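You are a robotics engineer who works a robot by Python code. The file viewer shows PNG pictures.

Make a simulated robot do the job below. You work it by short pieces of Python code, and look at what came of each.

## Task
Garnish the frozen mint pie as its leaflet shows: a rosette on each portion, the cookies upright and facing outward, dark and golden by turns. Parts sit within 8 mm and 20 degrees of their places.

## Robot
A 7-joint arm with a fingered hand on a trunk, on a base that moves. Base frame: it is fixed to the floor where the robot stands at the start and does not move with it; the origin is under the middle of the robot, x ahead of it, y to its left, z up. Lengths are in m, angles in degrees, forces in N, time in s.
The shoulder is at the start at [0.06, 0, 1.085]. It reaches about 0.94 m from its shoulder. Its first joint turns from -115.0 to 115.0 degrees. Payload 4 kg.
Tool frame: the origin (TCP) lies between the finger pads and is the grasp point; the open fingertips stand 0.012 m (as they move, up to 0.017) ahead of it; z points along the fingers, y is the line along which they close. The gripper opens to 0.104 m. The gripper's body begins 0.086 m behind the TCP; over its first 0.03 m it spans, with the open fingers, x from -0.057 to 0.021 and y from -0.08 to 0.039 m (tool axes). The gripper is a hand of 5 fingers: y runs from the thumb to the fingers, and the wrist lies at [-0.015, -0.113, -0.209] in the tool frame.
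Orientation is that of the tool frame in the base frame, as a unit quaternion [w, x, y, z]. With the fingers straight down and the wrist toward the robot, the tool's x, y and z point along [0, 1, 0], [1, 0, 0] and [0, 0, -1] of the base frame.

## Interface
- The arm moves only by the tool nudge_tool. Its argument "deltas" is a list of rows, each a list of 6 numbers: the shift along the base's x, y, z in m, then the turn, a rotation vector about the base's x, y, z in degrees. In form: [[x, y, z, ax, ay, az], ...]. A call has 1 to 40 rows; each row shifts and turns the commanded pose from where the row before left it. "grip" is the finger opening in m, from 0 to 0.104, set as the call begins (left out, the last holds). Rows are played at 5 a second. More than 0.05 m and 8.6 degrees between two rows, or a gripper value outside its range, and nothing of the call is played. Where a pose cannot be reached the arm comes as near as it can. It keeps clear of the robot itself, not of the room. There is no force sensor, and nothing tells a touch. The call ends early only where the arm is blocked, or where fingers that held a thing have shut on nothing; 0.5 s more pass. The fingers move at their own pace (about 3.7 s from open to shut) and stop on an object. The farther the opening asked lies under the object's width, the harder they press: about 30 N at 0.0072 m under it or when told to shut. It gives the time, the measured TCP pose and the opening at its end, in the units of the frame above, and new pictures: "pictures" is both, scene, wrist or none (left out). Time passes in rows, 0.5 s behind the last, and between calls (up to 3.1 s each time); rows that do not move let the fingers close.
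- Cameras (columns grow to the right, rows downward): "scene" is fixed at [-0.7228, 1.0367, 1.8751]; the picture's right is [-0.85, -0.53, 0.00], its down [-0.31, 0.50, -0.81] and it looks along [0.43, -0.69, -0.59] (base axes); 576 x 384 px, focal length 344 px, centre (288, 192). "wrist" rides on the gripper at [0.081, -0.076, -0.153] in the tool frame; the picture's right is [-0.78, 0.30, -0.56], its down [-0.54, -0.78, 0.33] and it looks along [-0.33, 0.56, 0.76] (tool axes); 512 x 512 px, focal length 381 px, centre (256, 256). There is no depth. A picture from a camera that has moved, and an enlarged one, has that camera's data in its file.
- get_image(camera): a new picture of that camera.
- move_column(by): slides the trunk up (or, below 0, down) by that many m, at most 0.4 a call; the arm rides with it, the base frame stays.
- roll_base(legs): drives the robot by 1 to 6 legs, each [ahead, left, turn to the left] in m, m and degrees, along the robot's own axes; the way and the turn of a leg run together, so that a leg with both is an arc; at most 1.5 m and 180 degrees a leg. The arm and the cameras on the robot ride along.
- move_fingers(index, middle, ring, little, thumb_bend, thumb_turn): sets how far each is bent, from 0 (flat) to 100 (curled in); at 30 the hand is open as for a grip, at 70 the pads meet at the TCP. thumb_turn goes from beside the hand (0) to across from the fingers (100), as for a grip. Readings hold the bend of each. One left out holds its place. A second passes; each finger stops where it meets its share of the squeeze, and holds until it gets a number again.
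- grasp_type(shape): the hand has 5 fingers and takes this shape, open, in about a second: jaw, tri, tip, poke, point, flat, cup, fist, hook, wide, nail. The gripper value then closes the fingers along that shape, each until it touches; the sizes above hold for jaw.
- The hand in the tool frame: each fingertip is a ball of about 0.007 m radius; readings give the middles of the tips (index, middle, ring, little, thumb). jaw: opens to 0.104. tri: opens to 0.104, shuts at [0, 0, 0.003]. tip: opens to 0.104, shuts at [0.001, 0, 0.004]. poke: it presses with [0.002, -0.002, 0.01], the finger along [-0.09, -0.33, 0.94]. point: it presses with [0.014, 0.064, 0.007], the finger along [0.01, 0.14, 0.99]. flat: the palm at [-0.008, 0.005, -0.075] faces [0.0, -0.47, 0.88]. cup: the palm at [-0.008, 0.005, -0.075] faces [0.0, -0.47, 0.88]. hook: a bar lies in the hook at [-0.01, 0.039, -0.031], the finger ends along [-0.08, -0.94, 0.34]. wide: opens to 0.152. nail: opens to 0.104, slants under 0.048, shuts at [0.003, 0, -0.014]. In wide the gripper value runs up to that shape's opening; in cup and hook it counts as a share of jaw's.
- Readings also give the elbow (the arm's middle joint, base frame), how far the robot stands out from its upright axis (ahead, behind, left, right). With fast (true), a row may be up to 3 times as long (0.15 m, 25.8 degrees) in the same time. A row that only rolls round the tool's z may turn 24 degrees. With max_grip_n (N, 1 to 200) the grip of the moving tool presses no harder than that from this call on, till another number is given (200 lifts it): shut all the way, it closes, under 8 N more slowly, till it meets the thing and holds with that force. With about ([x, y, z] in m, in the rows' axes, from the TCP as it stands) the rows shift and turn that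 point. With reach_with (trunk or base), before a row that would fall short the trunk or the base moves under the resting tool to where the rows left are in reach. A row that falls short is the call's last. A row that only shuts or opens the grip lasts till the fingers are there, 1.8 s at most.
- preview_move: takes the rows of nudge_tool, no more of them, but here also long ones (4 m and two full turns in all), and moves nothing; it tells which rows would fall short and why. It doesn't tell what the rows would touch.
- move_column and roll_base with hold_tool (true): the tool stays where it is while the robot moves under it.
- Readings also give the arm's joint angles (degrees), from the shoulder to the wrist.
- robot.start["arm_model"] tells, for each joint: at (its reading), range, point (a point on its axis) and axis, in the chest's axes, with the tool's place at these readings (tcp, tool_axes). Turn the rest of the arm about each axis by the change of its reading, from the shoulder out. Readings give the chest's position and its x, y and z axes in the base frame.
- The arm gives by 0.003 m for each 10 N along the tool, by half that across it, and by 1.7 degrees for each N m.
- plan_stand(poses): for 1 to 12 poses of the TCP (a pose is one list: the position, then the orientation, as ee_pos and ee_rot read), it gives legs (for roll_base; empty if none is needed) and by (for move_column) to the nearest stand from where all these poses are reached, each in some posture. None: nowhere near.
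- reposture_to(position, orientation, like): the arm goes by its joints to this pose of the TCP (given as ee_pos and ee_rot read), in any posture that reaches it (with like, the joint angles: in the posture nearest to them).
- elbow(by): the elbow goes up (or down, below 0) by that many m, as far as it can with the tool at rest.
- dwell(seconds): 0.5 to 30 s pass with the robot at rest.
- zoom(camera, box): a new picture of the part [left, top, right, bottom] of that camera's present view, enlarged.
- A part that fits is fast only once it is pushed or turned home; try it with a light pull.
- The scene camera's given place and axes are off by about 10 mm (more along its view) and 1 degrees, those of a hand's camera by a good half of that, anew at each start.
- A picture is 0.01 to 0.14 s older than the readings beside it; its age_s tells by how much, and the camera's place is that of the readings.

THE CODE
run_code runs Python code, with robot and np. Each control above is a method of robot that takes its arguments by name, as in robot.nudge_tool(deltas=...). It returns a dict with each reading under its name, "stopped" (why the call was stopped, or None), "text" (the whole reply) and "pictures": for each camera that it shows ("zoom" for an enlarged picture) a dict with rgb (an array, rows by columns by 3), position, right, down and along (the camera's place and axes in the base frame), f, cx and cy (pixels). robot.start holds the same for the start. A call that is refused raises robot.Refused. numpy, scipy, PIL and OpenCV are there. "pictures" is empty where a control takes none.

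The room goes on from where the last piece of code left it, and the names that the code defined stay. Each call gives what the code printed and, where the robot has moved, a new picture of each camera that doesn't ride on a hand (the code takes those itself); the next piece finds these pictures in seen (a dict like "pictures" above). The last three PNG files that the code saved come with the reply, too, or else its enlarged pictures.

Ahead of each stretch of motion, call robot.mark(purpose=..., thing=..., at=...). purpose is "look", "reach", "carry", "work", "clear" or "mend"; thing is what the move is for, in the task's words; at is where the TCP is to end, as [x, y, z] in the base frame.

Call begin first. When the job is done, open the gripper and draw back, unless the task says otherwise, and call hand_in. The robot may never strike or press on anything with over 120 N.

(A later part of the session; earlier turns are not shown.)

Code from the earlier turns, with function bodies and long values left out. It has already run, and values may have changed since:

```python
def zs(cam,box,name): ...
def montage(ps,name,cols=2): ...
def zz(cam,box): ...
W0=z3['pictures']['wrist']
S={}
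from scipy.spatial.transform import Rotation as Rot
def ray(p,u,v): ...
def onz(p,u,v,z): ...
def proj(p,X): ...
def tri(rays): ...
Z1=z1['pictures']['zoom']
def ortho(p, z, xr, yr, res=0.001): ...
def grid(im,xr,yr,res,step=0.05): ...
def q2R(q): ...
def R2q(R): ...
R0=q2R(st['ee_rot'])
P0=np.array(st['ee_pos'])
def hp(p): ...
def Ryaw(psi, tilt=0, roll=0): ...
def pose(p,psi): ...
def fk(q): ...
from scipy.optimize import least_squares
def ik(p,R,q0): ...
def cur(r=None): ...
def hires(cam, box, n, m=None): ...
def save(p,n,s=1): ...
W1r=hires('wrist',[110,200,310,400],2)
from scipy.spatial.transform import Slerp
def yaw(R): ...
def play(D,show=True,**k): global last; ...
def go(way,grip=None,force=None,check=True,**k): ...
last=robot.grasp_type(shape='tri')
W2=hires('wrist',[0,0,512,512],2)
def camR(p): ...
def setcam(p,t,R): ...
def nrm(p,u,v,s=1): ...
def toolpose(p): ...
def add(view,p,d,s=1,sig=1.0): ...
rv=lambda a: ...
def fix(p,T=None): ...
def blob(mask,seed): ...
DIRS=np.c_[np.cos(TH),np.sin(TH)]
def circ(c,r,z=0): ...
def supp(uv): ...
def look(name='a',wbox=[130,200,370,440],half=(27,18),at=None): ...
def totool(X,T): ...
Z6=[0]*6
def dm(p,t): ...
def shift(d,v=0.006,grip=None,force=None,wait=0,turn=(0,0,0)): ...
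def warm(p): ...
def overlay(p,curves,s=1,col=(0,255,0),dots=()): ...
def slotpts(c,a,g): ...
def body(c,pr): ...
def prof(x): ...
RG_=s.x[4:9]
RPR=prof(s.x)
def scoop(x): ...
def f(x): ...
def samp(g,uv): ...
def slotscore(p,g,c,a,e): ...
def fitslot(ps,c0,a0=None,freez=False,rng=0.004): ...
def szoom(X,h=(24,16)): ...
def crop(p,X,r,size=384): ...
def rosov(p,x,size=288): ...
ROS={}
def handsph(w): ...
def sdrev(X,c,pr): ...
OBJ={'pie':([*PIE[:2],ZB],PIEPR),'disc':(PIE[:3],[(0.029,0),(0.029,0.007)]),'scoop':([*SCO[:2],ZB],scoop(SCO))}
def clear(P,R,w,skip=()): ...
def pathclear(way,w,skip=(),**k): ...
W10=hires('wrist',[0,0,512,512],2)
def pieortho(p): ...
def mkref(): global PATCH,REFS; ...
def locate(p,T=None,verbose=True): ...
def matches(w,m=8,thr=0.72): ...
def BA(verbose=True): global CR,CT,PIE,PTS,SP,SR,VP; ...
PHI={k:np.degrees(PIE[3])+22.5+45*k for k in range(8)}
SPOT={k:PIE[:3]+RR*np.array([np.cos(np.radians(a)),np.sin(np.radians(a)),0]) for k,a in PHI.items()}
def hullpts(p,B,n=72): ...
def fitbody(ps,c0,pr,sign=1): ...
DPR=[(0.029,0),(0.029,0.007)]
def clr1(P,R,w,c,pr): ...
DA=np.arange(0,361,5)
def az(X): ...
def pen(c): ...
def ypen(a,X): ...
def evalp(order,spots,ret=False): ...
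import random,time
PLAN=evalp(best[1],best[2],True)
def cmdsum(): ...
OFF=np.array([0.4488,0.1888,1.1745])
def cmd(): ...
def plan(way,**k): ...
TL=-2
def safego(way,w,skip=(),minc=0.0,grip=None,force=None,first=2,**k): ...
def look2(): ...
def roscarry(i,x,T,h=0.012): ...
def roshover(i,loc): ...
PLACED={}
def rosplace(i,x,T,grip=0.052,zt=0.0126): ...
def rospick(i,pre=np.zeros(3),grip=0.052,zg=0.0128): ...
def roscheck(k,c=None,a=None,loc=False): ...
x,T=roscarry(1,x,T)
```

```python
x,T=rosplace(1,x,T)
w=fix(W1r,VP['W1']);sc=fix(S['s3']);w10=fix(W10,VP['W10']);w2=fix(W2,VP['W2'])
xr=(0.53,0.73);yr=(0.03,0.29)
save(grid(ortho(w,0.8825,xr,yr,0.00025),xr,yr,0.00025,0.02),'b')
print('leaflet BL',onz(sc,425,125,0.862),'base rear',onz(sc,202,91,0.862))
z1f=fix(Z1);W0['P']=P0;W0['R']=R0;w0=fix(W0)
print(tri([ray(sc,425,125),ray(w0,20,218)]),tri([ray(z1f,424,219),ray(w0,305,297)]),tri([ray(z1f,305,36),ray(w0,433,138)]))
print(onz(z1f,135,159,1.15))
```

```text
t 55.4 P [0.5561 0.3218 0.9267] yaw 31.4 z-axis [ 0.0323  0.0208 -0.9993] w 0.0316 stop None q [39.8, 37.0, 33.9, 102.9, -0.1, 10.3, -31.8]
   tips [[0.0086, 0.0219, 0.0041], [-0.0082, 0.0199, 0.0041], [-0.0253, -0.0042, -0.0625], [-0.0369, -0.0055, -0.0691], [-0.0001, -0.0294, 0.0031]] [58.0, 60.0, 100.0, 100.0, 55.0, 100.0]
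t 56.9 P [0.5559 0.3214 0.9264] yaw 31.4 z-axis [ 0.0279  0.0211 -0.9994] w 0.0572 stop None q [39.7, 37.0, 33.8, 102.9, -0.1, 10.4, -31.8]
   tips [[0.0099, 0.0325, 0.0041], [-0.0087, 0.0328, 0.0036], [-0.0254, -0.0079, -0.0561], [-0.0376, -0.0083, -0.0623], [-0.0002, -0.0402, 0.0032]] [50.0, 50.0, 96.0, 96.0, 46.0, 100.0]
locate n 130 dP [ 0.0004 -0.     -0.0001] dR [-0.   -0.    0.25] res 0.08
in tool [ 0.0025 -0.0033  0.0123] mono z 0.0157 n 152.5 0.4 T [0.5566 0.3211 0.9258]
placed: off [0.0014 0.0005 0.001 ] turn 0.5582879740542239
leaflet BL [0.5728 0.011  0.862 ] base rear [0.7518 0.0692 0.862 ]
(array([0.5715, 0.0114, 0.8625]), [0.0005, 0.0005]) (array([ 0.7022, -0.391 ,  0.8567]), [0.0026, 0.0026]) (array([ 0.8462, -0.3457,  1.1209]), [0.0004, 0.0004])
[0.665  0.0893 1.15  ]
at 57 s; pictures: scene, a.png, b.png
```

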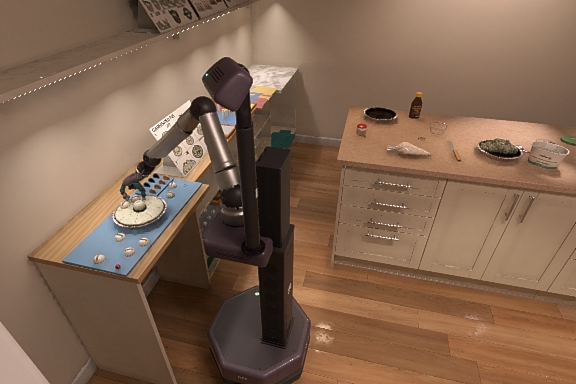

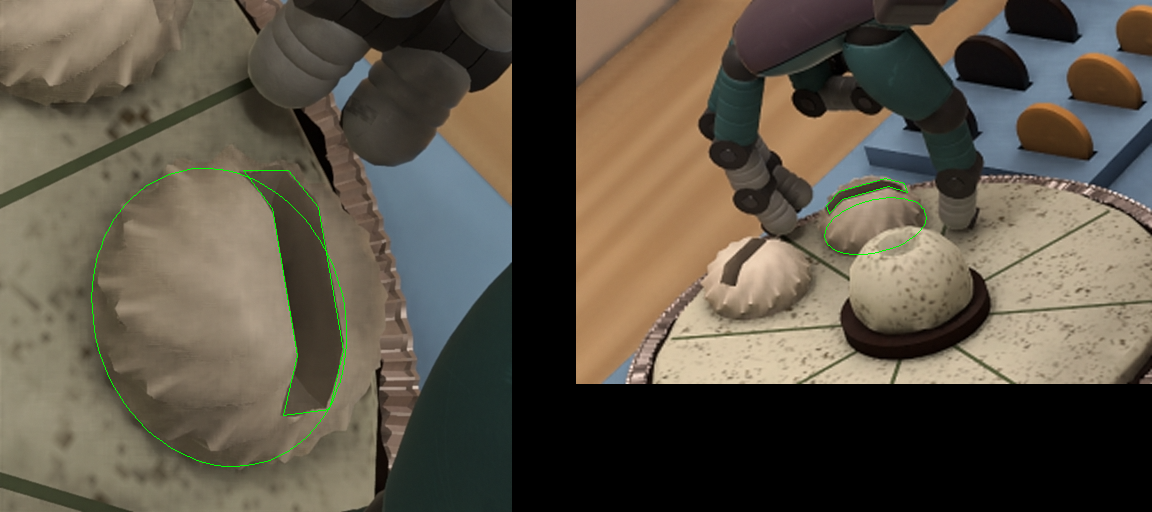

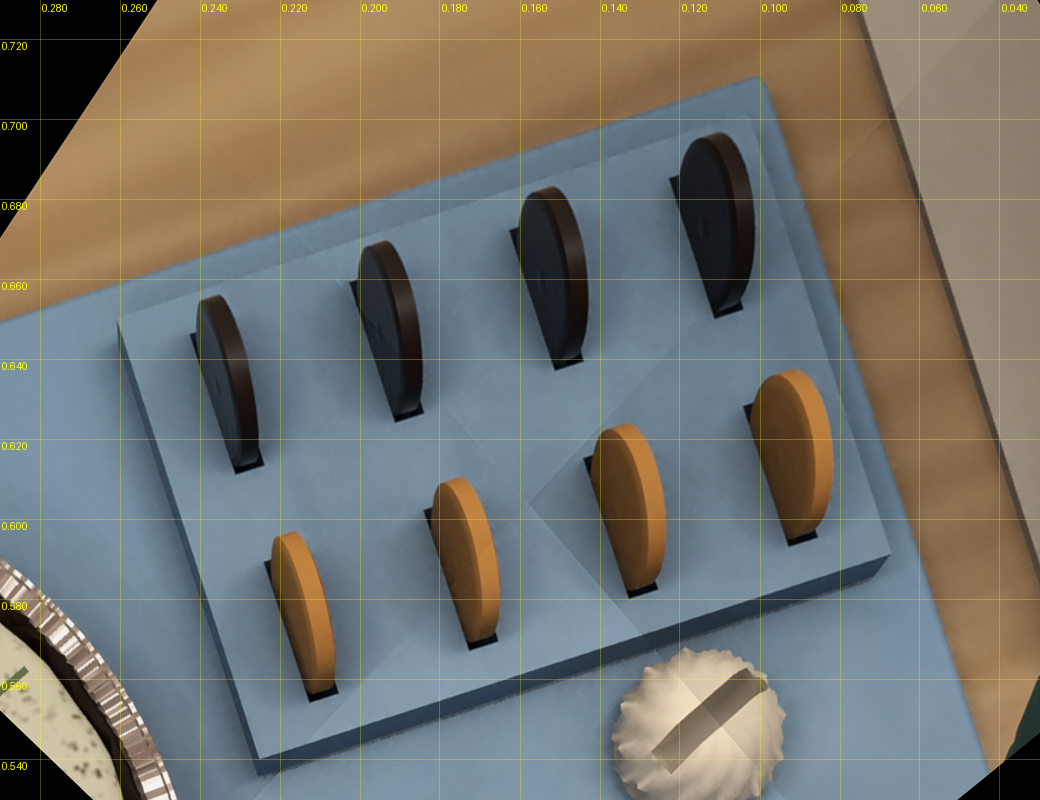

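```python
NA=np.radians(18.05);NV=np.array([np.cos(NA),np.sin(NA),0]);TV=np.array([-NV[1],NV[0],0]);UP=np.array([0,0,1.])
RT=np.c_[NV,TV,UP]
def cookiepts(c,nrm_,r=0.0175,t=0.006):
    n=np.array(nrm_)/np.linalg.norm(nrm_);a=np.cross(n,UP);a/=np.linalg.norm(a);b=np.cross(a,n)
    C=np.array(c)+r*(np.outer(DIRS[:,0],a)+np.outer(DIRS[:,1],b));return C+n*t/2,C-n*t/2
CK={}
for i in range(4):
    CK['g%d'%i]=np.array([0.5731,0.2146,0.89])-0.042*i*TV;CK['d%d'%i]=np.array([0.630,0.2333,0.89])-0.042*i*TV
# cookie size from the outlines of the golden ones
def gold(p): a=p['rgb'].astype(float);return (a[...,0]>1.7*a[...,2])&(a[...,0]>45)
obs=[]
for p,ids in ((w,range(4)),(sc,range(3))):
    for i in ids: obs.append((p,i,supp(blob(gold(p),proj(p,CK['g%d'%i]+[0,0,0.005])))))
def f(x):
    r=[]
    for p,i,c in obs:
        B=np.vstack(cookiepts(CK['g%d'%i]+x[:3],TV,x[3],x[4]));B[:,2]=np.maximum(B[:,2],0.8825);r.append(supp(proj(p,B))-c)
    return np.concatenate(r)
s=least_squares(f,[0,0,0,0.0175,0.006],x_scale=0.001,loss='cauchy');print(s.x,np.median(np.abs(s.fun)));CKD=s.x
for n in CK: CK[n]=CK[n]+s.x[:3]
montage([overlay(crop(p,[0.62,0.16,0.89],0.1,560),[c for n in CK for c in cookiepts(CK[n],TV,*s.x[3:])]) for p in (w,sc)],'a')
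BOX={'rack':((CK['g0']+CK['d3'])/2*[1,1,0]+[0,0,0.8725],RT,np.array([0.058,0.083,0.010]))}
sl=np.array([0.144,0.046,0.262]);sl/=np.linalg.norm(sl)
BOX['leaflet']=(np.array([0.572,0.011,0.862])-0.21*TV+0.153*sl,np.c_[sl,TV,np.cross(sl,TV)],np.array([0.155,0.21,0.005]))
BOX['wall']=(1.37*NV+UP,RT,np.array([0.5,2,1]))
CKS={n:(CK[n],TV) for n in CK}
BODY=np.array([[0.085,-0.082,-0.16,0.03],[-0.015,-0.113,-0.209,0.055],[-0.015,-0.06,-0.145,0.045],[0,0,-0.095,0.022],[-0.035,0,-0.095,0.022]])
def sdall(X,skip=()):
    o={n:sdrev(X,c,pr) for n,(c,pr) in OBJ.items() if n not in skip}
    for n,(c,R,h) in BOX.items():
        if n in skip: continue
        q=np.abs((X-c)@R)-h;o[n]=np.linalg.norm(np.maximum(q,0),axis=1)+np.minimum(q.max(1),0)
    for n,(c,a) in CKS.items():
        if n in skip: continue
        t=(X-c)@a;q=np.c_[np.abs(t)-0.003,np.linalg.norm(X-c-np.outer(t,a),axis=1)-0.0175];o[n]=np.linalg.norm(np.maximum(q,0),axis=1)+np.minimum(q.max(1),0)
    return o
EXTRA=np.zeros((0,4))
def clearall(P,R,w,skip=()):
    H=np.vstack([handsph(w),BODY,EXTRA]);X=np.array(P)+H[:,:3]@R.T;return {n:float((d-H[:,3]).min()) for n,d in sdall(X,skip).items()}
def clear(P,R,w,skip=()): return min((round(v,4),n) for n,v in clearall(P,R,w,skip).items())
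for k in (7,8): print(k,[(a,clear(ROS[k][:3]+[0,0,0.0125],Ryaw(a,TL),0.052,['R7','R8'])) for a in range(-90,141,10)])
```

```text
[-0.0003  0.0004 -0.0003  0.0177  0.0048] 0.46326354475699816
7 [(-90, (0.0072, 'pie')), (-80, (0.0075, 'pie')), (-70, (0.0096, 'pie')), (-60, (0.0133, 'pie')), (-50, (0.0184, 'pie')), (-40, (0.024, 'rack')), (-30, (0.0201, 'rack')), (-20, (0.0172, 'rack')), (-10, (0.0153, 'rack')), (0, (0.0143, 'rack')), (10, (0.0128, 'rack')), (20, (0.0113, 'rack')), (30, (0.0108, 'rack')), (40, (0.0112, 'rack')), (50, (0.0127, 'rack')), (60, (0.0153, 'rack')), (70, (0.0133, 'pie')), (80, (0.0123, 'pie')), (90, (0.0089, 'pie')), (100, (0.0072, 'pie')), (110, (0.0073, 'pie')), (120, (0.0092, 'pie')), (130, (0.0128, 'pie')), (140, (0.0175, 'pie'))]
8 [(-90, (0.0075, 'rack')), (-80, (0.0136, 'rack')), (-70, (0.0098, 'rack')), (-60, (0.0043, 'rack')), (-50, (-0.0005, 'rack')), (-40, (-0.0045, 'rack')), (-30, (-0.0075, 'rack')), (-20, (-0.0075, 'rack')), (-10, (-0.0075, 'rack')), (0, (-0.0075, 'rack')), (10, (-0.0086, 'g2')), (20, (-0.0075, 'rack')), (30, (-0.0088, 'g2')), (40, (-0.0087, 'g2')), (50, (-0.0075, 'rack')), (60, (-0.0075, 'rack')), (70, (-0.0068, 'rack')), (80, (-0.0034, 'rack')), (90, (0.0008, 'rack')), (100, (0.0061, 'rack')), (110, (0.012, 'rack')), (120, (0.0112, 'rack')), (130, (-0.0047, 'leaflet')), (140, (-0.0177, 'leaflet'))]
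at 57 s; pictures: a.png
```

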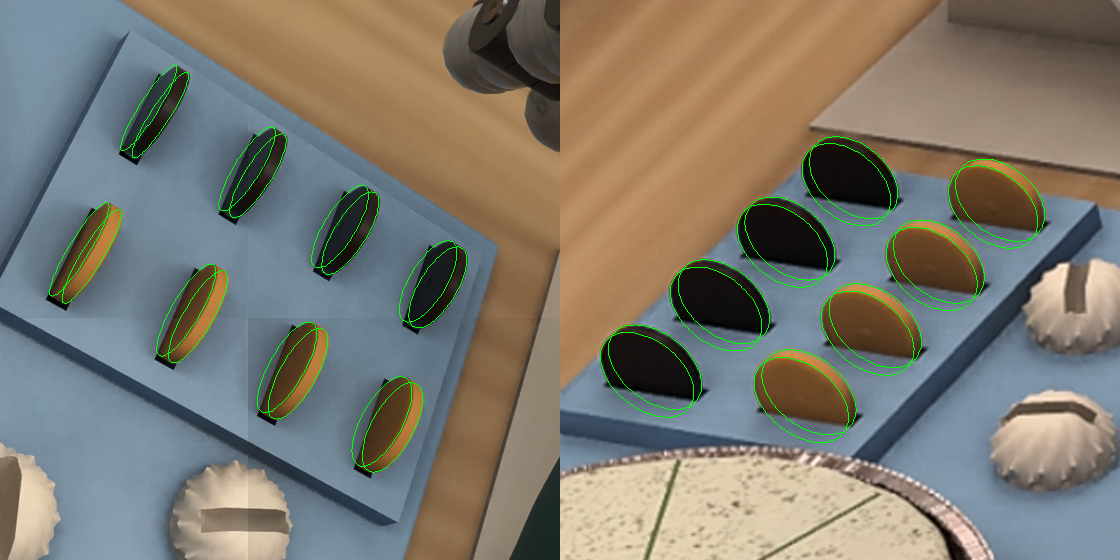

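```python
YA=np.arange(-80,121,5);REM=[2,3,4,5,6,7,8];REM.remove(3)
CP={}
for k in REM:
    L=[clearall(ROS[k][:3]+[0,0,0.0125],Ryaw(a,TL),0.053,['R%d'%k]) for a in YA];CP[k]={n:np.array([l[n] for l in L]) for n in L[0] if min(l[n] for l in L)<0.02}
    CP[k]['far']=np.full(len(YA),0.02)
CL={n:np.array([clr1(SPOT[0]+[0,0,0.0125],Ryaw(PHI[0]+d,TL),0.053,*o) for d in DA]) for n,o in {'s':OBJ['scoop'],'d':(PIE[:3],DPR),1:(SPOT[1],RPR),-1:(SPOT[7],RPR)}.items()}
def evalp(order,spots,ret=False):
    py=np.array([31.]);pc=np.array([0.]);pp=SPOT[7];back=[]
    for i,(k,j) in enumerate(zip(order,spots)):
        c=np.min([v for n,v in CP[k].items() if n[0]!='R' or int(n[1]) in order[i+1:]],0)
        n=np.degrees(ROS[k][3])+90;pl=(PHI[j]+YA-n+75)%180-75
        cl=np.min([CL['s'],CL['d']]+[CL[s] for s in (1,-1) if (j+s)%8 in spots[:i]+[0,7]],0);cl=np.interp((pl-PHI[j])%360,DA,cl)
        own=pen(c)+2*pen(cl)+ypen(YA,ROS[k])+ypen(pl,SPOT[j])+np.hypot(np.abs(pl-YA)/7.5,np.linalg.norm(ROS[k][:3]-SPOT[j])/0.03)
        M=pc[:,None]+np.hypot(np.abs(py[:,None]-YA)/7.5,np.linalg.norm(ROS[k][:3]-pp)/0.03)
        back.append((M.argmin(0),pl,c,cl));pc=M.min(0)+own;py=pl;pp=SPOT[j]
    if not ret: return pc.min()
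    a=pc.argmin();out=[]
    for i in range(len(order)-1,-1,-1):
        b,pl,c,cl=back[i];out.append((order[i],spots[i],int(YA[a]),round(float(pl[a])),round(float(c[a]),4),round(float(cl[a]),4)));a=b[a]
    return out[::-1]
best=(1e9,);t0=time.time();seenb={}
while time.time()-t0<20:
    o=random.sample(REM,6);sp=random.sample(range(1,7),6);e=evalp(o,sp)
    for it in range(1500):
        o2,s2=o[:],sp[:];i,j=random.sample(range(6),2);m=random.random()
        if m<0.66:o2[i],o2[j]=o2[j],o2[i]
        if m>0.33:s2[i],s2[j]=s2[j],s2[i]
        e2=evalp(o2,s2)
        if e2<e+10*(1-it/1500)**2*random.expovariate(1):o,sp,e=o2,s2,e2
    seenb[round(e,2)]=(o,sp)
for e in sorted(seenb)[:5]: print(e,evalp(*seenb[e],True))
```

```text
115.21 [(5, 4, 10, 63, 0.02, 0.011), (6, 3, 5, 42, 0.02, 0.0102), (4, 5, 45, -5, 0.0125, 0.0102), (7, 6, -25, -45, 0.0156, 0.0061), (8, 2, -65, 1, 0.0069, 0.0072), (2, 1, 10, 34, 0.02, 0.0062)]
117.37 [(5, 4, 10, 63, 0.02, 0.011), (4, 5, 45, -5, 0.0125, 0.0102), (7, 6, -25, -45, 0.0156, 0.0061), (8, 3, -70, 41, 0.0097, 0.0102), (6, 2, 5, -3, 0.02, 0.0102), (2, 1, 10, 34, 0.02, 0.0062)]
117.61 [(5, 3, 55, 63, 0.0137, 0.0193), (6, 4, 75, -23, 0.02, 0.0099), (8, 2, -65, 1, 0.0069, 0.0072), (2, 1, 10, 34, 0.02, 0.0062), (4, 5, 45, -5, 0.0125, 0.0102), (7, 6, -25, -45, 0.0183, 0.0061)]
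121.13 [(8, 5, -60, -39, 0.0042, 0.0379), (7, 6, -25, -45, 0.0183, 0.0061), (5, 4, 5, 58, 0.02, 0.0087), (6, 3, 5, 42, 0.02, 0.0102), (4, 2, 5, 0, 0.004, 0.0083), (2, 1, 10, 34, 0.02, 0.0062)]
122.37 [(2, 1, 10, 34, 0.02, 0.0088), (5, 4, 10, 63, 0.02, 0.011), (4, 5, 45, -5, 0.0125, 0.0102), (7, 6, -25, -45, 0.0156, 0.0061), (8, 3, -65, 46, 0.0069, 0.0072), (6, 2, 85, 77, 0.02, 0.0054)]
at 57 s; pictures: none, as the robot has not moved
```

```python
PLAN=PLAN[:2]+[(5,4,10,63),(6,3,5,42),(4,5,43,-7),(7,6,-25,-45),(8,2,-68,-2),(2,1,10,34)]
x,T=rospick(2)
x,T=roscarry(2,x,T)
```

```text
rows 17 min clear (0.0044, 'R5', 16) every row is in reach
t 60.8 P [0.3332 0.5338 0.8861] yaw 10.1 z-axis [ 0.0351  0.0045 -0.9994] w 0.0524 stop None q [-79.2, 38.2, -48.1, 122.6, -35.3, 4.0, 86.5]
   tips [[0.0099, 0.0325, 0.0041], [-0.0087, 0.0328, 0.0036], [-0.0249, -0.0074, -0.0555], [-0.0376, -0.0083, -0.0623], [0.0004, -0.0342, 0.0032]] [50.0, 50.0, 95.0, 96.0, 50.0, 100.0]
in tool [0.0018 0.0005 0.0123] mono z 0.0193 n 143.9 0.41 T [0.3335 0.5337 0.8855]
t 62.6 P [0.3329 0.5338 0.8861] yaw 10.1 z-axis [ 0.0366  0.0032 -0.9993] w 0.0322 stop None q [-79.0, 38.1, -47.9, 122.6, -35.4, 4.1, 86.4]
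   tips [[0.0091, 0.0206, 0.0038], [-0.0086, 0.0212, 0.0035], [-0.0251, -0.0073, -0.0617], [-0.0369, -0.0079, -0.0677], [-0.0002, -0.0287, 0.0033]] [59.0, 60.0, 99.0, 100.0, 55.0, 100.0]
in tool [ 0.0002 -0.0047  0.0123] mono z 0.0321 n 145.5 0.35 T [0.3332 0.5337 0.8855]
Traceback (most recent call last):
  File "code47", line 3, in <module>
    x,T=rospick(2)
        ~~~~~~~^^^
  File "code42", line 16, in rospick
    x,T=roscheck(k);assert 0.028<last['width']<0.042;return x,T
        ~~~~~~~~^^^
  File "code43", line 8, in roscheck
    montage([overlay(p,[slotpts(x[:3],x[3],RG_),circ(x[:3],0.0206)]) for p in (z,s)],'a');assert q>0.15 and abs(l1[2]-0.0135)<0.007;return x,T
                                                                                                 ^^^^^^^^^^^^^^^^^^^^^^^^^^^^^^^^^^
AssertionError
at 63 s; pictures: scene, a.png
```

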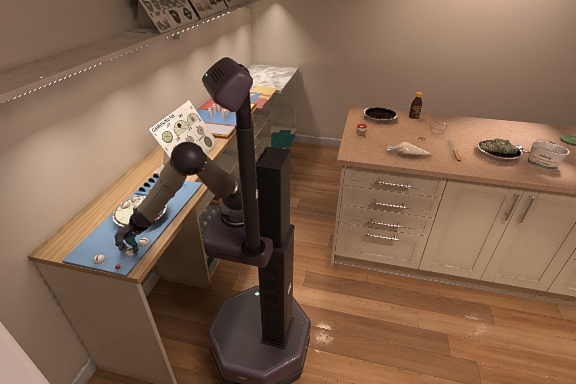

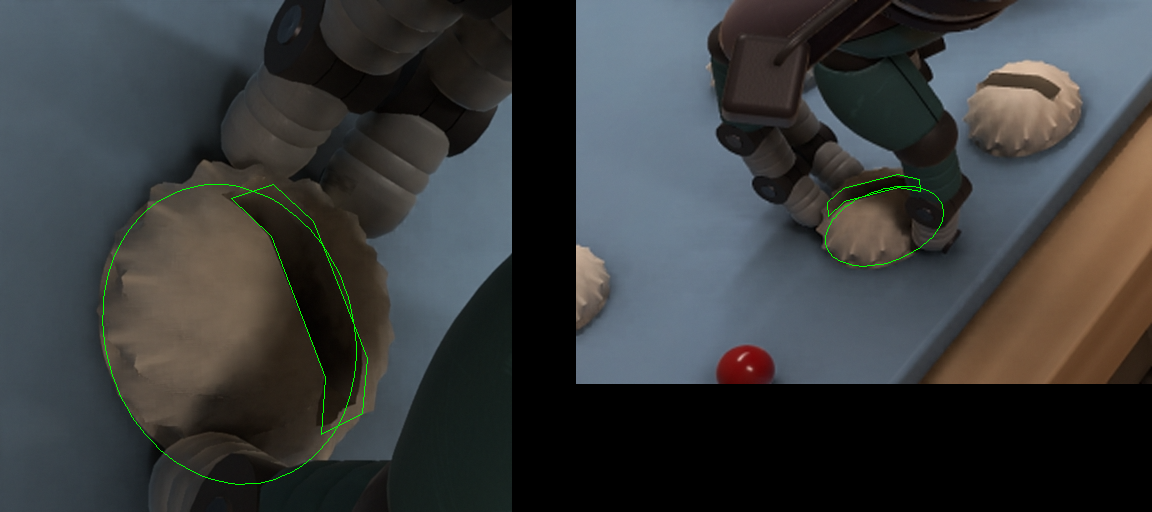

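```python
RPICS=[]
def roscheck(k,c=None,a=None,loc=False):
    w,z,s=look2();T=locate(w) if loc else toolpose(w);z=fix(z,T)
    c=np.array(ROS[k][:3] if c is None else c);a=ROS[k][3] if a is None else a;c[2]=T[0][2]-0.0127
    x,q=fitslot([z],c,a,rng=0.006);l=totool(x[:3],T);RPICS.append((k,z,s,x.copy(),fix(w,T)))
    print('in tool',l,'n %.1f'%((np.degrees(x[3])+90)%180),round(q,2),'T',T[0])
    montage([overlay(p,[slotpts(x[:3],x[3],RG_),circ(x[:3],0.0206)]) for p in (z,s)],'a');assert q>0.15;return x,T
x,T=roscheck(5)
x,T=roscarry(2,x,T)
```

```text
in tool [ 0.0013 -0.0038  0.0126] n 147.6 0.36 T [0.3332 0.5337 0.8855]
rows 15 min clear (0.0121, 'pie', 14) every row is in reach
t 67.4 P [0.4187 0.3335 0.9366] yaw 60.6 z-axis [ 0.0203  0.0381 -0.9991] w 0.0319 stop None q [76.2, 51.3, 77.3, 120.3, -41.7, 24.5, -24.8]
   tips [[0.0088, 0.0214, 0.0054], [-0.0086, 0.0212, 0.0035], [-0.025, -0.0047, -0.0646], [-0.0373, -0.0055, -0.0708], [-0.0002, -0.0287, 0.0033]] [59.0, 59.0, 100.0, 100.0, 55.0, 100.0]
locate n 92 dP [ 0.0001 -0.0009  0.0008] dR [0.02 0.   0.24] res 0.07
in tool [ 0.0014 -0.0038  0.0126] n 18.2 0.4 T [0.4189 0.3322 0.9367]
to spot [-0.0004  0.0018 -0.0116] turn -0.15336691096982236 TCP over pie 0.024266664550649852
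at 67 s; pictures: scene, a.png
```

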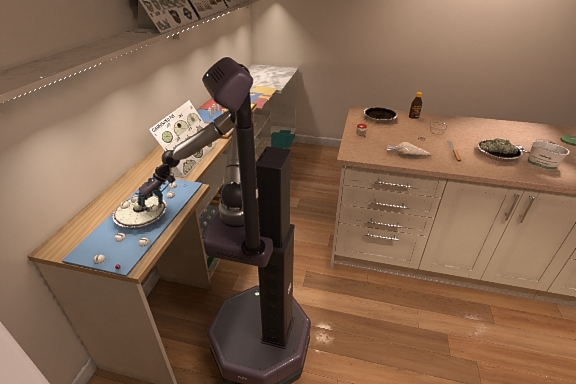

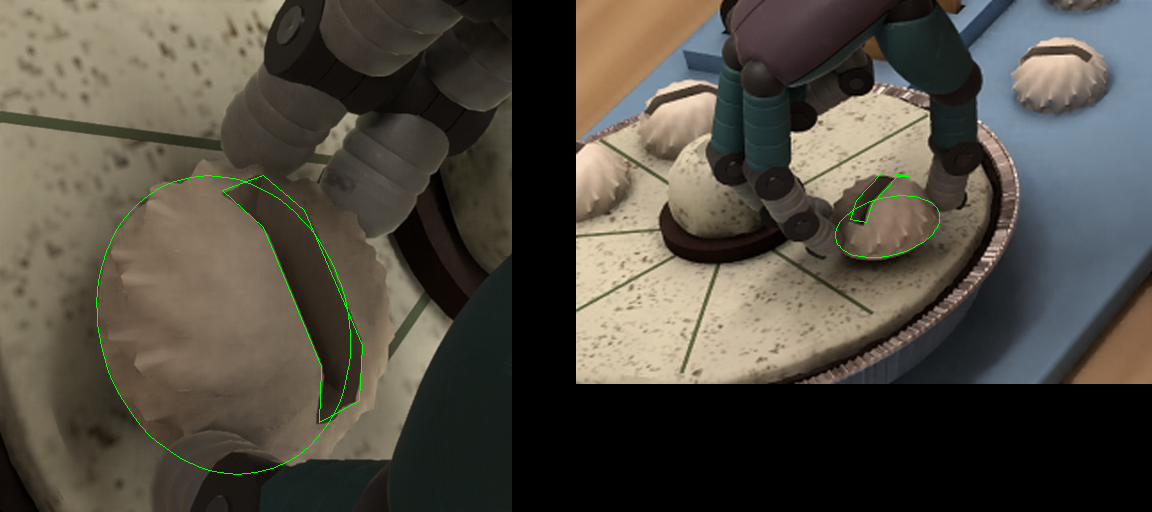

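```python
x,T=rosplace(2,x,T,grip=0.051);assert np.linalg.norm((x[:3]-SPOT[4])[:2])<0.004
x,T=rospick(3,grip=0.051)
x,T=roscarry(3,x,T)
```

```text
t 68.5 P [0.4183 0.3354 0.9261] yaw 60.6 z-axis [ 0.0203  0.0381 -0.9991] w 0.0319 stop None q [74.7, 51.4, 75.1, 120.7, -42.6, 22.6, -24.4]
   tips [[0.0088, 0.0214, 0.0054], [-0.0086, 0.0212, 0.0035], [-0.025, -0.0047, -0.0646], [-0.0373, -0.0055, -0.0708], [-0.0002, -0.0287, 0.0033]] [59.0, 59.0, 100.0, 100.0, 55.0, 100.0]
t 69.9 P [0.4186 0.3349 0.9257] yaw 60.5 z-axis [ 0.0199  0.0361 -0.9992] w 0.0514 stop None q [74.7, 51.4, 75.0, 120.7, -42.6, 22.6, -24.4]
   tips [[0.0089, 0.0315, 0.0045], [-0.0077, 0.0334, 0.0038], [-0.0252, -0.0058, -0.0567], [-0.0369, -0.0077, -0.0629], [0.0002, -0.034, 0.003]] [50.0, 50.0, 96.0, 97.0, 50.0, 100.0]
locate n 82 dP [-0.0004 -0.0009  0.0002] dR [ 0.04 -0.01  0.26] res 0.09
in tool [ 0.0016 -0.0032  0.0126] n 18.3 0.39 T [0.4185 0.3339 0.9258]
placed: off [0.0001 0.0005 0.0007] turn -0.2909702839874342
rows 16 min clear (0.0039, 'R6', 15) every row is in reach
t 74.8 P [0.3311 0.4655 0.8848] yaw 5.1 z-axis [ 0.0351  0.0058 -0.9994] w 0.0505 stop None q [9.7, 32.2, 47.4, 131.7, -103.8, 47.4, 131.8]
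   tips [[0.0089, 0.0315, 0.0045], [-0.0092, 0.0329, 0.0029], [-0.0242, -0.0069, -0.0561], [-0.0356, -0.0078, -0.0625], [-0.0007, -0.0325, 0.0035]] [50.0, 50.0, 95.0, 96.0, 51.0, 100.0]
in tool [0.0016 0.0003 0.0127] n 115.9 0.37 T [0.3315 0.4649 0.8845]
t 76.7 P [0.3311 0.4653 0.8848] yaw 5.1 z-axis [ 0.0351  0.0058 -0.9994] w 0.0327 stop None q [9.7, 32.2, 47.4, 131.7, -103.8, 47.4, 131.8]
   tips [[0.0096, 0.0208, 0.0038], [-0.008, 0.02, 0.0044], [-0.024, -0.0065, -0.0607], [-0.0361, -0.0074, -0.067], [0.0006, -0.0296, 0.003]] [59.0, 60.0, 99.0, 100.0, 55.0, 100.0]
in tool [ 0.0016 -0.0042  0.0126] n 117.5 0.37 T [0.3314 0.4647 0.8845]
rows 13 min clear (0.0121, 'pie', 12) every row is in reach
t 80.0 P [0.425  0.3879 0.9365] yaw 40.5 z-axis [ 0.0279  0.0223 -0.9994] w 0.0338 stop None q [55.1, 32.2, 61.4, 123.9, -73.7, 9.7, 40.3]
   tips [[0.0096, 0.0208, 0.0038], [-0.0083, 0.0203, 0.0041], [-0.0256, -0.0048, -0.0641], [-0.0364, -0.0056, -0.0697], [0.0006, -0.0296, 0.003]] [60.0, 61.0, 100.0, 100.0, 55.0, 100.0]
locate n 85 dP [-0.0007 -0.0009 -0.0007] dR [ 0.01 -0.01  0.27] res 0.09
in tool [ 0.0014 -0.0046  0.0125] n 152.5 0.34 T [0.4245 0.3869 0.9361]
to spot [-0.0004  0.0029 -0.011 ] turn 0.5177579275870983 TCP over pie 0.023662816881689475
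at 80 s; pictures: scene, a.png
```

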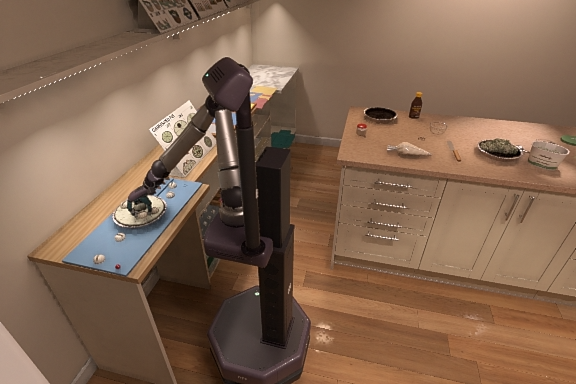

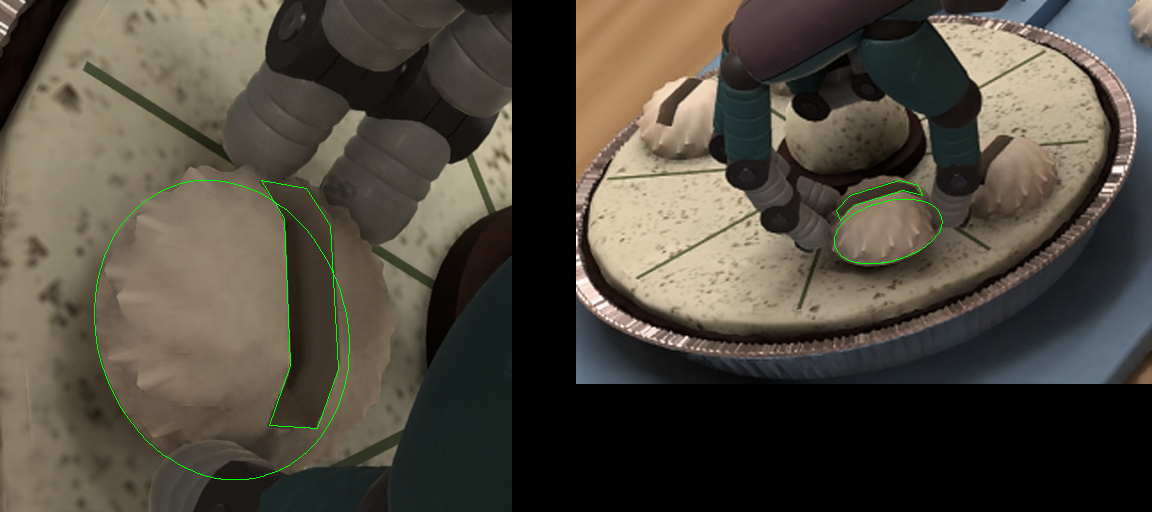

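```python
x,T=rosplace(3,x,T,grip=0.051);assert np.linalg.norm((x[:3]-SPOT[3])[:2])<0.004
print(T[0]-cmd()[0]);OFF=OFF+[0,-0.001,0]
x,T=rospick(4,grip=0.051)
x,T=roscarry(4,x,T)
```

```text
t 81.4 P [0.4247 0.3915 0.9257] yaw 40.5 z-axis [ 0.0279  0.0223 -0.9994] w 0.0339 stop None q [48.0, 29.7, 52.8, 124.2, -78.8, 5.0, 47.2]
   tips [[0.0091, 0.0199, 0.0043], [-0.0083, 0.0203, 0.0041], [-0.0256, -0.0048, -0.0641], [-0.0364, -0.0056, -0.0697], [-0.0011, -0.0307, 0.0027]] [60.0, 60.0, 100.0, 100.0, 55.0, 100.0]
t 82.9 P [0.4233 0.392  0.9246] yaw 40.5 z-axis [ 0.0244  0.0196 -0.9995] w 0.0544 stop None q [48.1, 29.9, 53.0, 124.1, -78.6, 5.4, 47.0]
   tips [[0.0087, 0.0334, 0.0039], [-0.009, 0.0325, 0.0042], [-0.0242, -0.0059, -0.0567], [-0.0356, -0.0083, -0.062], [0.0008, -0.0392, 0.0029]] [50.0, 50.0, 96.0, 96.0, 48.0, 100.0]
locate n 87 dP [ 0.0003 -0.0015  0.0003] dR [-0.01 -0.03  0.23] res 0.14
in tool [ 0.001  -0.0035  0.0126] n 153.3 0.34 T [0.4239 0.3902 0.9254]
placed: off [0.0008 0.0009 0.0003] turn -0.24299462079915202
[ 0.0004 -0.002  -0.0006]
rows 11 min clear (0.0039, 'R4', 10) every row is in reach
t 85.5 P [0.4395 0.4999 0.8865] yaw 43.0 z-axis [ 0.029   0.0266 -0.9992] w 0.0515 stop None q [26.5, 43.1, 48.0, 114.0, -110.0, 16.8, 81.5]
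   tips [[0.0087, 0.0334, 0.0039], [-0.009, 0.0325, 0.0042], [-0.0249, -0.0071, -0.0557], [-0.0356, -0.0083, -0.062], [-0.0005, -0.0342, 0.0031]] [50.0, 50.0, 95.0, 96.0, 52.0, 100.0]
in tool [ 0.0021 -0.0021  0.0126] n 110.7 0.33 T [0.4392 0.5005 0.8859]
t 87.4 P [0.4395 0.4996 0.8862] yaw 43.0 z-axis [ 0.0274  0.023  -0.9994] w 0.0325 stop None q [26.4, 43.0, 47.9, 114.0, -109.8, 16.7, 81.3]
   tips [[0.0091, 0.0219, 0.0036], [-0.0086, 0.0217, 0.0032], [-0.0237, -0.0065, -0.062], [-0.036, -0.0074, -0.067], [0.0001, -0.0285, 0.0027]] [59.0, 59.0, 100.0, 100.0, 55.0, 100.0]
in tool [ 0.0006 -0.0034  0.0126] n 114.2 0.37 T [0.4392 0.5001 0.8856]
rows 16 min clear (0.0121, 'pie', 15) every row is in reach
t 91.1 P [0.4577 0.2882 0.9371] yaw -8.1 z-axis [ 0.0395 -0.0028 -0.9992] w 0.0324 stop None q [33.5, 19.6, 32.6, 125.6, -93.6, 22.5, 105.5]
   tips [[0.0099, 0.0221, 0.0038], [-0.0086, 0.0217, 0.0032], [-0.025, -0.0048, -0.0658], [-0.0363, -0.0066, -0.0714], [0.0001, -0.0285, 0.0027]] [58.0, 59.0, 100.0, 100.0, 55.0, 100.0]
locate n 167 dP [-0.0005 -0.0011 -0.    ] dR [-0.02  0.08  0.21] res 0.09
in tool [ 0.0005 -0.0033  0.0126] n 63.3 0.37 T [0.4572 0.2872 0.9373]
to spot [-0.0022  0.0009 -0.0122] turn -0.24059354309306968 TCP over pie 0.024890808702457634
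at 91 s; pictures: scene, a.png
```

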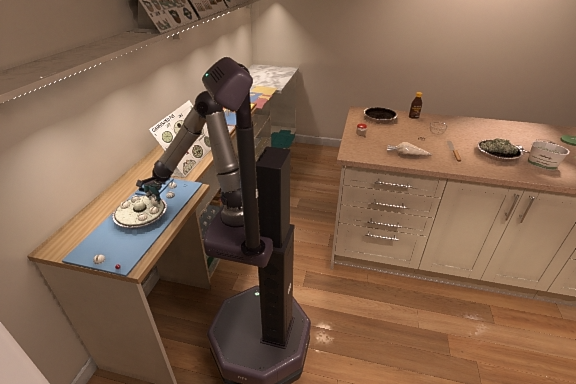

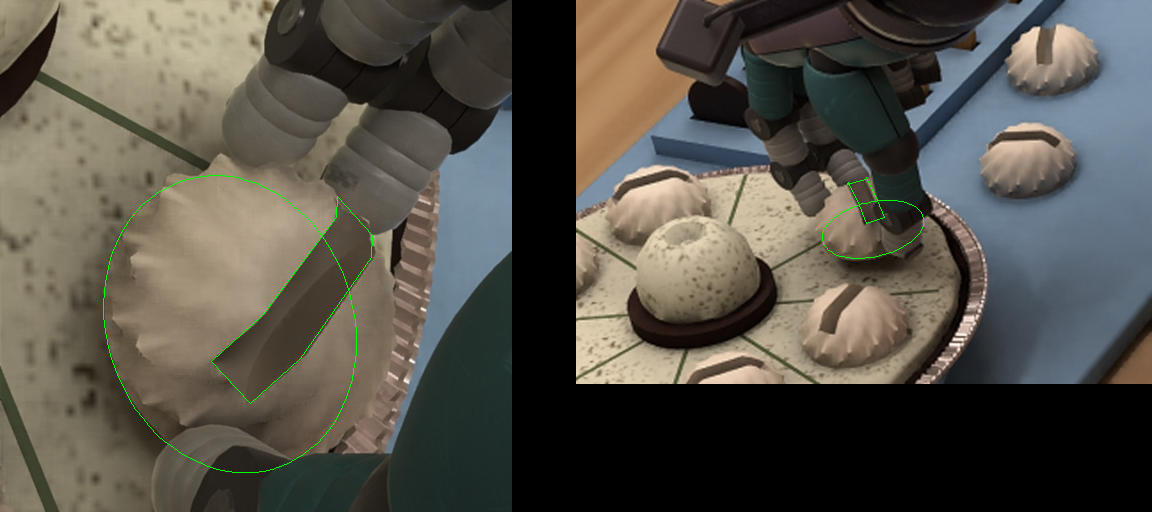

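```python
x,T=rosplace(4,x,T,grip=0.051);assert np.linalg.norm((x[:3]-SPOT[5])[:2])<0.004
x,T=rospick(5,grip=0.051)
x,T=roscarry(5,x,T,h=0.014)
print([(w_,clear(T[0]+SPOT[6]-x[:3],T[1],w_,['pie'])) for w_ in (0.042,0.047,0.052,0.058)])
```

```text
t 92.4 P [0.4538 0.2894 0.926 ] yaw -8.0 z-axis [ 0.0369  0.0002 -0.9993] w 0.0325 stop None q [32.9, 21.4, 32.2, 126.4, -99.4, 23.2, 111.1]
   tips [[0.0088, 0.022, 0.0044], [-0.0086, 0.0217, 0.0032], [-0.0246, -0.0049, -0.0655], [-0.0363, -0.0066, -0.0714], [0.0001, -0.0285, 0.0027]] [58.0, 59.0, 100.0, 100.0, 55.0, 100.0]
t 93.9 P [0.4554 0.2889 0.9268] yaw -8.0 z-axis [ 0.0369  0.0002 -0.9993] w 0.0551 stop None q [32.9, 21.5, 32.2, 126.3, -99.2, 23.2, 111.0]
   tips [[0.0081, 0.0327, 0.0045], [-0.0085, 0.0324, 0.004], [-0.0252, -0.0071, -0.0571], [-0.0364, -0.009, -0.0621], [0.0, -0.0378, 0.003]] [50.0, 50.0, 96.0, 97.0, 48.0, 100.0]
locate n 157 dP [-0.0002 -0.0018 -0.0005] dR [-0.01 -0.03  0.29] res 0.12
in tool [ 0.0005 -0.0012  0.0127] n 62.7 0.4 T [0.4549 0.2872 0.9257]
placed: off [ 0.0019 -0.0011  0.0005] turn 0.3862073846032388
rows 11 min clear (0.0039, 'R7', 10) every row is in reach
t 96.6 P [0.4956 0.1759 0.8859] yaw -24.7 z-axis [ 0.0319 -0.0128 -0.9994] w 0.0519 stop None q [37.6, 31.3, 22.5, 119.7, -107.6, 25.0, 121.0]
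   tips [[0.0081, 0.0327, 0.0045], [-0.0085, 0.0324, 0.004], [-0.0255, -0.0068, -0.0557], [-0.0364, -0.009, -0.0621], [-0.0007, -0.0337, 0.003]] [50.0, 50.0, 95.0, 96.0, 50.0, 100.0]
in tool [ 0.0011 -0.0025  0.0126] n 128.6 0.42 T [0.4954 0.1768 0.8854]
t 98.2 P [0.4958 0.1758 0.8859] yaw -24.7 z-axis [ 0.0319 -0.0128 -0.9994] w 0.0354 stop None q [37.6, 31.3, 22.5, 119.6, -107.6, 25.0, 120.9]
   tips [[0.009, 0.024, 0.0045], [-0.009, 0.0242, 0.004], [-0.0243, -0.0069, -0.0615], [-0.0356, -0.007, -0.0672], [-0.0003, -0.0271, 0.003]] [57.0, 57.0, 99.0, 100.0, 55.0, 100.0]
in tool [ 0.0014 -0.0008  0.0127] n 128.1 0.41 T [0.4956 0.1767 0.8854]
rows 11 min clear (0.0137, 'P5', 10) every row is in reach
t 100.9 P [0.5086 0.2827 0.9394] yaw -44.8 z-axis [ 0.0297 -0.0245 -0.9993] w 0.0344 stop None q [20.2, 30.6, 28.2, 107.9, -71.4, 52.3, 116.0]
   tips [[0.009, 0.024, 0.0045], [-0.0086, 0.0221, 0.0037], [-0.0258, -0.005, -0.0647], [-0.0372, -0.0062, -0.0697], [-0.0003, -0.0271, 0.003]] [57.0, 58.0, 100.0, 100.0, 56.0, 100.0]
locate n 68 dP [-0.0016 -0.0007 -0.0003] dR [-0.01  0.    0.26] res 0.21
in tool [ 0.0017 -0.001   0.0127] n 107.5 0.44 T [0.5081 0.2819 0.9392]
to spot [-0.0003  0.0011 -0.0141] turn 0.5863070531318044 TCP over pie 0.026799705928241324
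[(0.042, (0.0067, 'P5')), (0.047, (0.0061, 'P5')), (0.052, (0.0056, 'P5')), (0.058, (0.0051, 'P5'))]
at 101 s; pictures: scene, a.png
```

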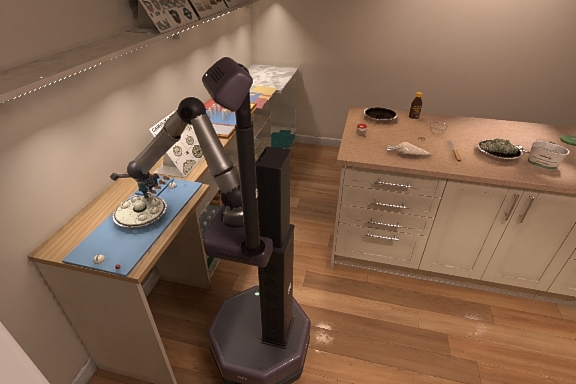

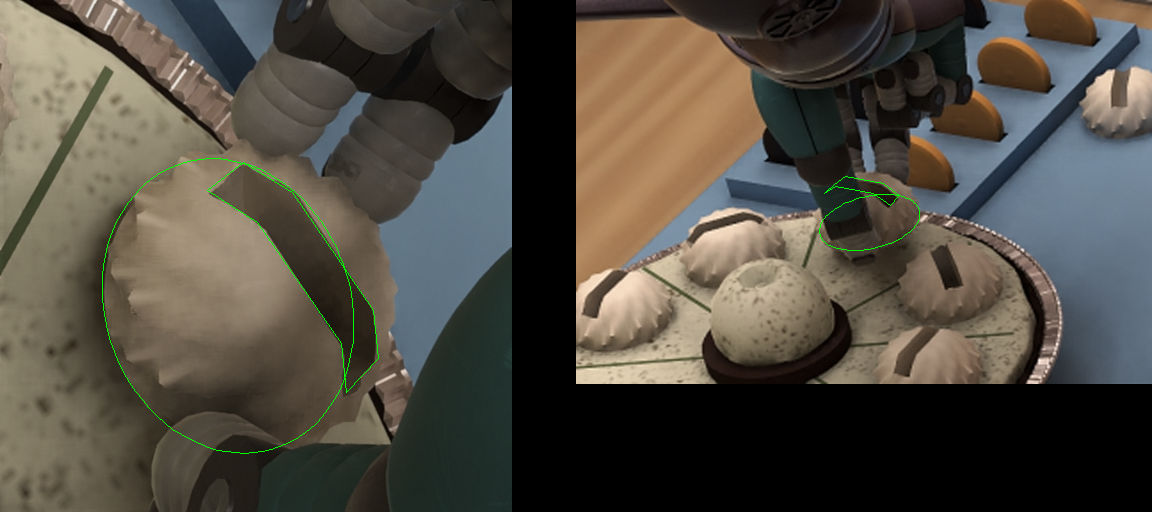

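```python
x,T=rosplace(5,x,T,grip=0.050);assert np.linalg.norm((x[:3]-SPOT[6])[:2])<0.004
x,T=rospick(6,grip=0.050)
```

```text
t 101.9 P [0.5082 0.2852 0.9261] yaw -44.8 z-axis [ 0.0304 -0.0263 -0.9992] w 0.0344 stop None q [19.2, 32.2, 27.3, 108.1, -73.2, 51.7, 118.2]
   tips [[0.009, 0.024, 0.0045], [-0.0086, 0.0221, 0.0037], [-0.0258, -0.005, -0.0647], [-0.0372, -0.0062, -0.0697], [-0.0003, -0.0271, 0.003]] [57.0, 58.0, 100.0, 100.0, 56.0, 100.0]
t 103.4 P [0.5085 0.2851 0.9258] yaw -44.8 z-axis [ 0.0278 -0.0252 -0.9993] w 0.0519 stop None q [19.2, 32.3, 27.3, 108.0, -73.1, 51.6, 118.2]
   tips [[0.0093, 0.0319, 0.0042], [-0.0087, 0.0325, 0.0042], [-0.0252, -0.0066, -0.0566], [-0.0373, -0.0087, -0.0632], [-0.0003, -0.0343, 0.0026]] [51.0, 50.0, 95.0, 97.0, 50.0, 100.0]
locate n 53 dP [-0.     -0.0013 -0.0001] dR [ 0.   -0.    0.22] res 0.19
in tool [0.0015 0.     0.0127] n 107.9 0.43 T [0.5086 0.2836 0.9257]
placed: off [ 0.0014 -0.0003  0.0006] turn 0.12675981446017204
rows 13 min clear (0.0034, 'R8', 12) every row is in reach
t 107.2 P [0.5475 0.1135 0.8853] yaw -67.9 z-axis [ 0.0152 -0.0358 -0.9992] w 0.0505 stop None q [29.9, 41.7, 17.2, 97.9, -70.9, 50.5, 119.5]
   tips [[0.0093, 0.0319, 0.0042], [-0.0087, 0.0325, 0.0042], [-0.0252, -0.0066, -0.0566], [-0.036, -0.007, -0.0622], [0.0, -0.0333, 0.0031]] [51.0, 50.0, 95.0, 96.0, 50.0, 100.0]
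in tool [-0.0003 -0.0014  0.0127] n 40.6 0.37 T [0.5482 0.1138 0.885 ]
t 108.8 P [0.5474 0.1138 0.8853] yaw -67.9 z-axis [ 0.0152 -0.0358 -0.9992] w 0.0343 stop None q [29.8, 41.7, 17.2, 97.9, -70.9, 50.5, 119.6]
   tips [[0.0093, 0.0217, 0.0039], [-0.0092, 0.022, 0.0041], [-0.0237, -0.0078, -0.0614], [-0.0364, -0.0077, -0.0681], [0.0003, -0.0277, 0.0032]] [58.0, 58.0, 99.0, 100.0, 55.0, 100.0]
in tool [ 0.0002 -0.003   0.0126] n 39.9 0.39 T [0.5481 0.1141 0.885 ]
at 109 s; pictures: scene, a.png
```

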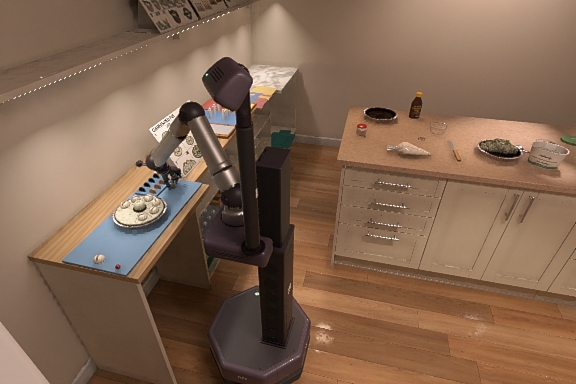

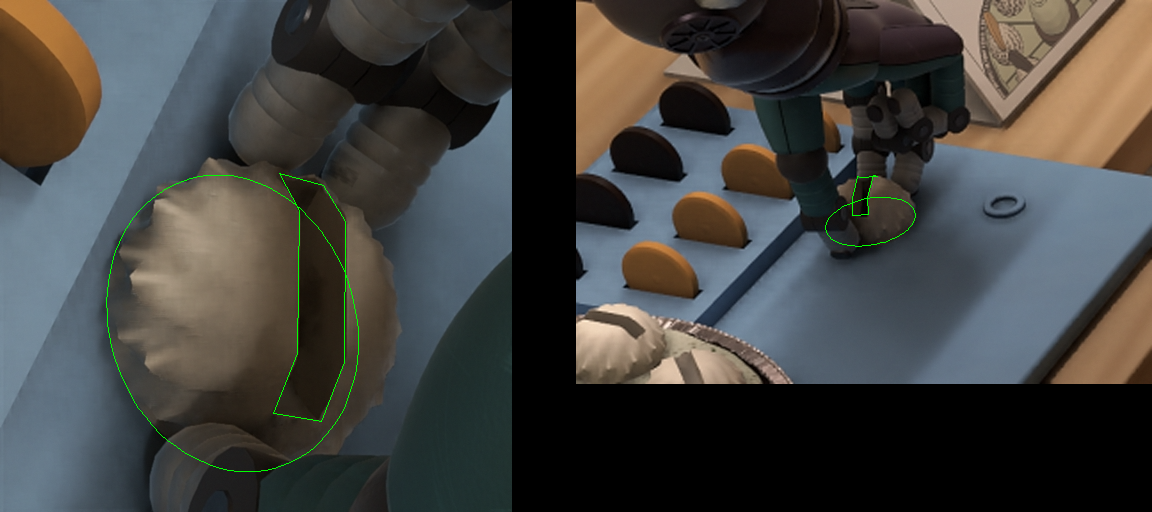

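```python
WR=RPICS[-1][4]
def roscarry(i,x,T,h=0.012):
    k,j=PLAN[i][:2];P,R=cmd();loc=totool(x[:3],T);loc[2]=0.0125
    dy=(PHI[j]-(np.degrees(x[3])+90)+yaw(T[1])-PLAN[i][3]+90)%180-90+PLAN[i][3]
    Rg=Ryaw(dy,TL);G=SPOT[j]-Rg@loc;OBJ.pop('R%d'%k,None)
    robot.mark(purpose='carry',thing='rosette',at=list(G))
    u=(G-P)*[1,1,0];L=np.linalg.norm(u);u/=L
    seg=np.linspace(P,G,30);near=np.linalg.norm(seg[:,:2]-PIE[:2],axis=1).min();zt=0.985 if near<0.055 else 0.962
    way=[(P+[0,0,0.016],R,0.009),(P+[0,0,0.05],R,0.02),(np.r_[(P+0.025*u)[:2],zt-0.008],R),(np.r_[(G-0.012*u)[:2],zt],Rg),(G+[0,0,0.028],Rg,0.015),(G+[0,0,h],Rg,0.01)]
    safego(way,0.036,v=0.03)
    return roshover(i,loc)
x,T=roscarry(6,x,T)
print([(w_,clear(T[0]+SPOT[2]-x[:3],T[1],w_,['pie'])) for w_ in (0.042,0.047,0.052,0.058)])
save(overlay(WR,[c for n in CK for c in cookiepts(CK[n],TV,0.0176,0.005)]),'b')
```

```text
rows 20 min clear (0.0121, 'pie', 19) every row is in reach
t 113.3 P [0.4661 0.4261 0.9362] yaw 0.3 z-axis [ 0.041   0.0044 -0.9992] w 0.0341 stop None q [16.6, 27.9, 36.1, 115.6, -87.4, 33.0, 103.0]
   tips [[0.0093, 0.0217, 0.0039], [-0.0092, 0.022, 0.0041], [-0.0249, -0.0041, -0.0661], [-0.0374, -0.006, -0.0709], [0.0003, -0.0277, 0.0032]] [59.0, 58.0, 100.0, 100.0, 55.0, 100.0]
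locate n 31 dP [ 0.0002 -0.0009  0.0002] dR [-0.01  0.01  0.23] res 0.31
in tool [ 0.0001 -0.003   0.0126] n 108.7 0.37 T [0.4659 0.4246 0.936 ]
to spot [-0.0005  0.0001 -0.0109] turn -0.6752577435195803 TCP over pie 0.023600762398303
[(0.042, (0.0085, 'P3')), (0.047, (0.0078, 'P3')), (0.052, (0.0072, 'P3')), (0.058, (0.0067, 'P3'))]
at 113 s; pictures: scene, a.png, b.png
```

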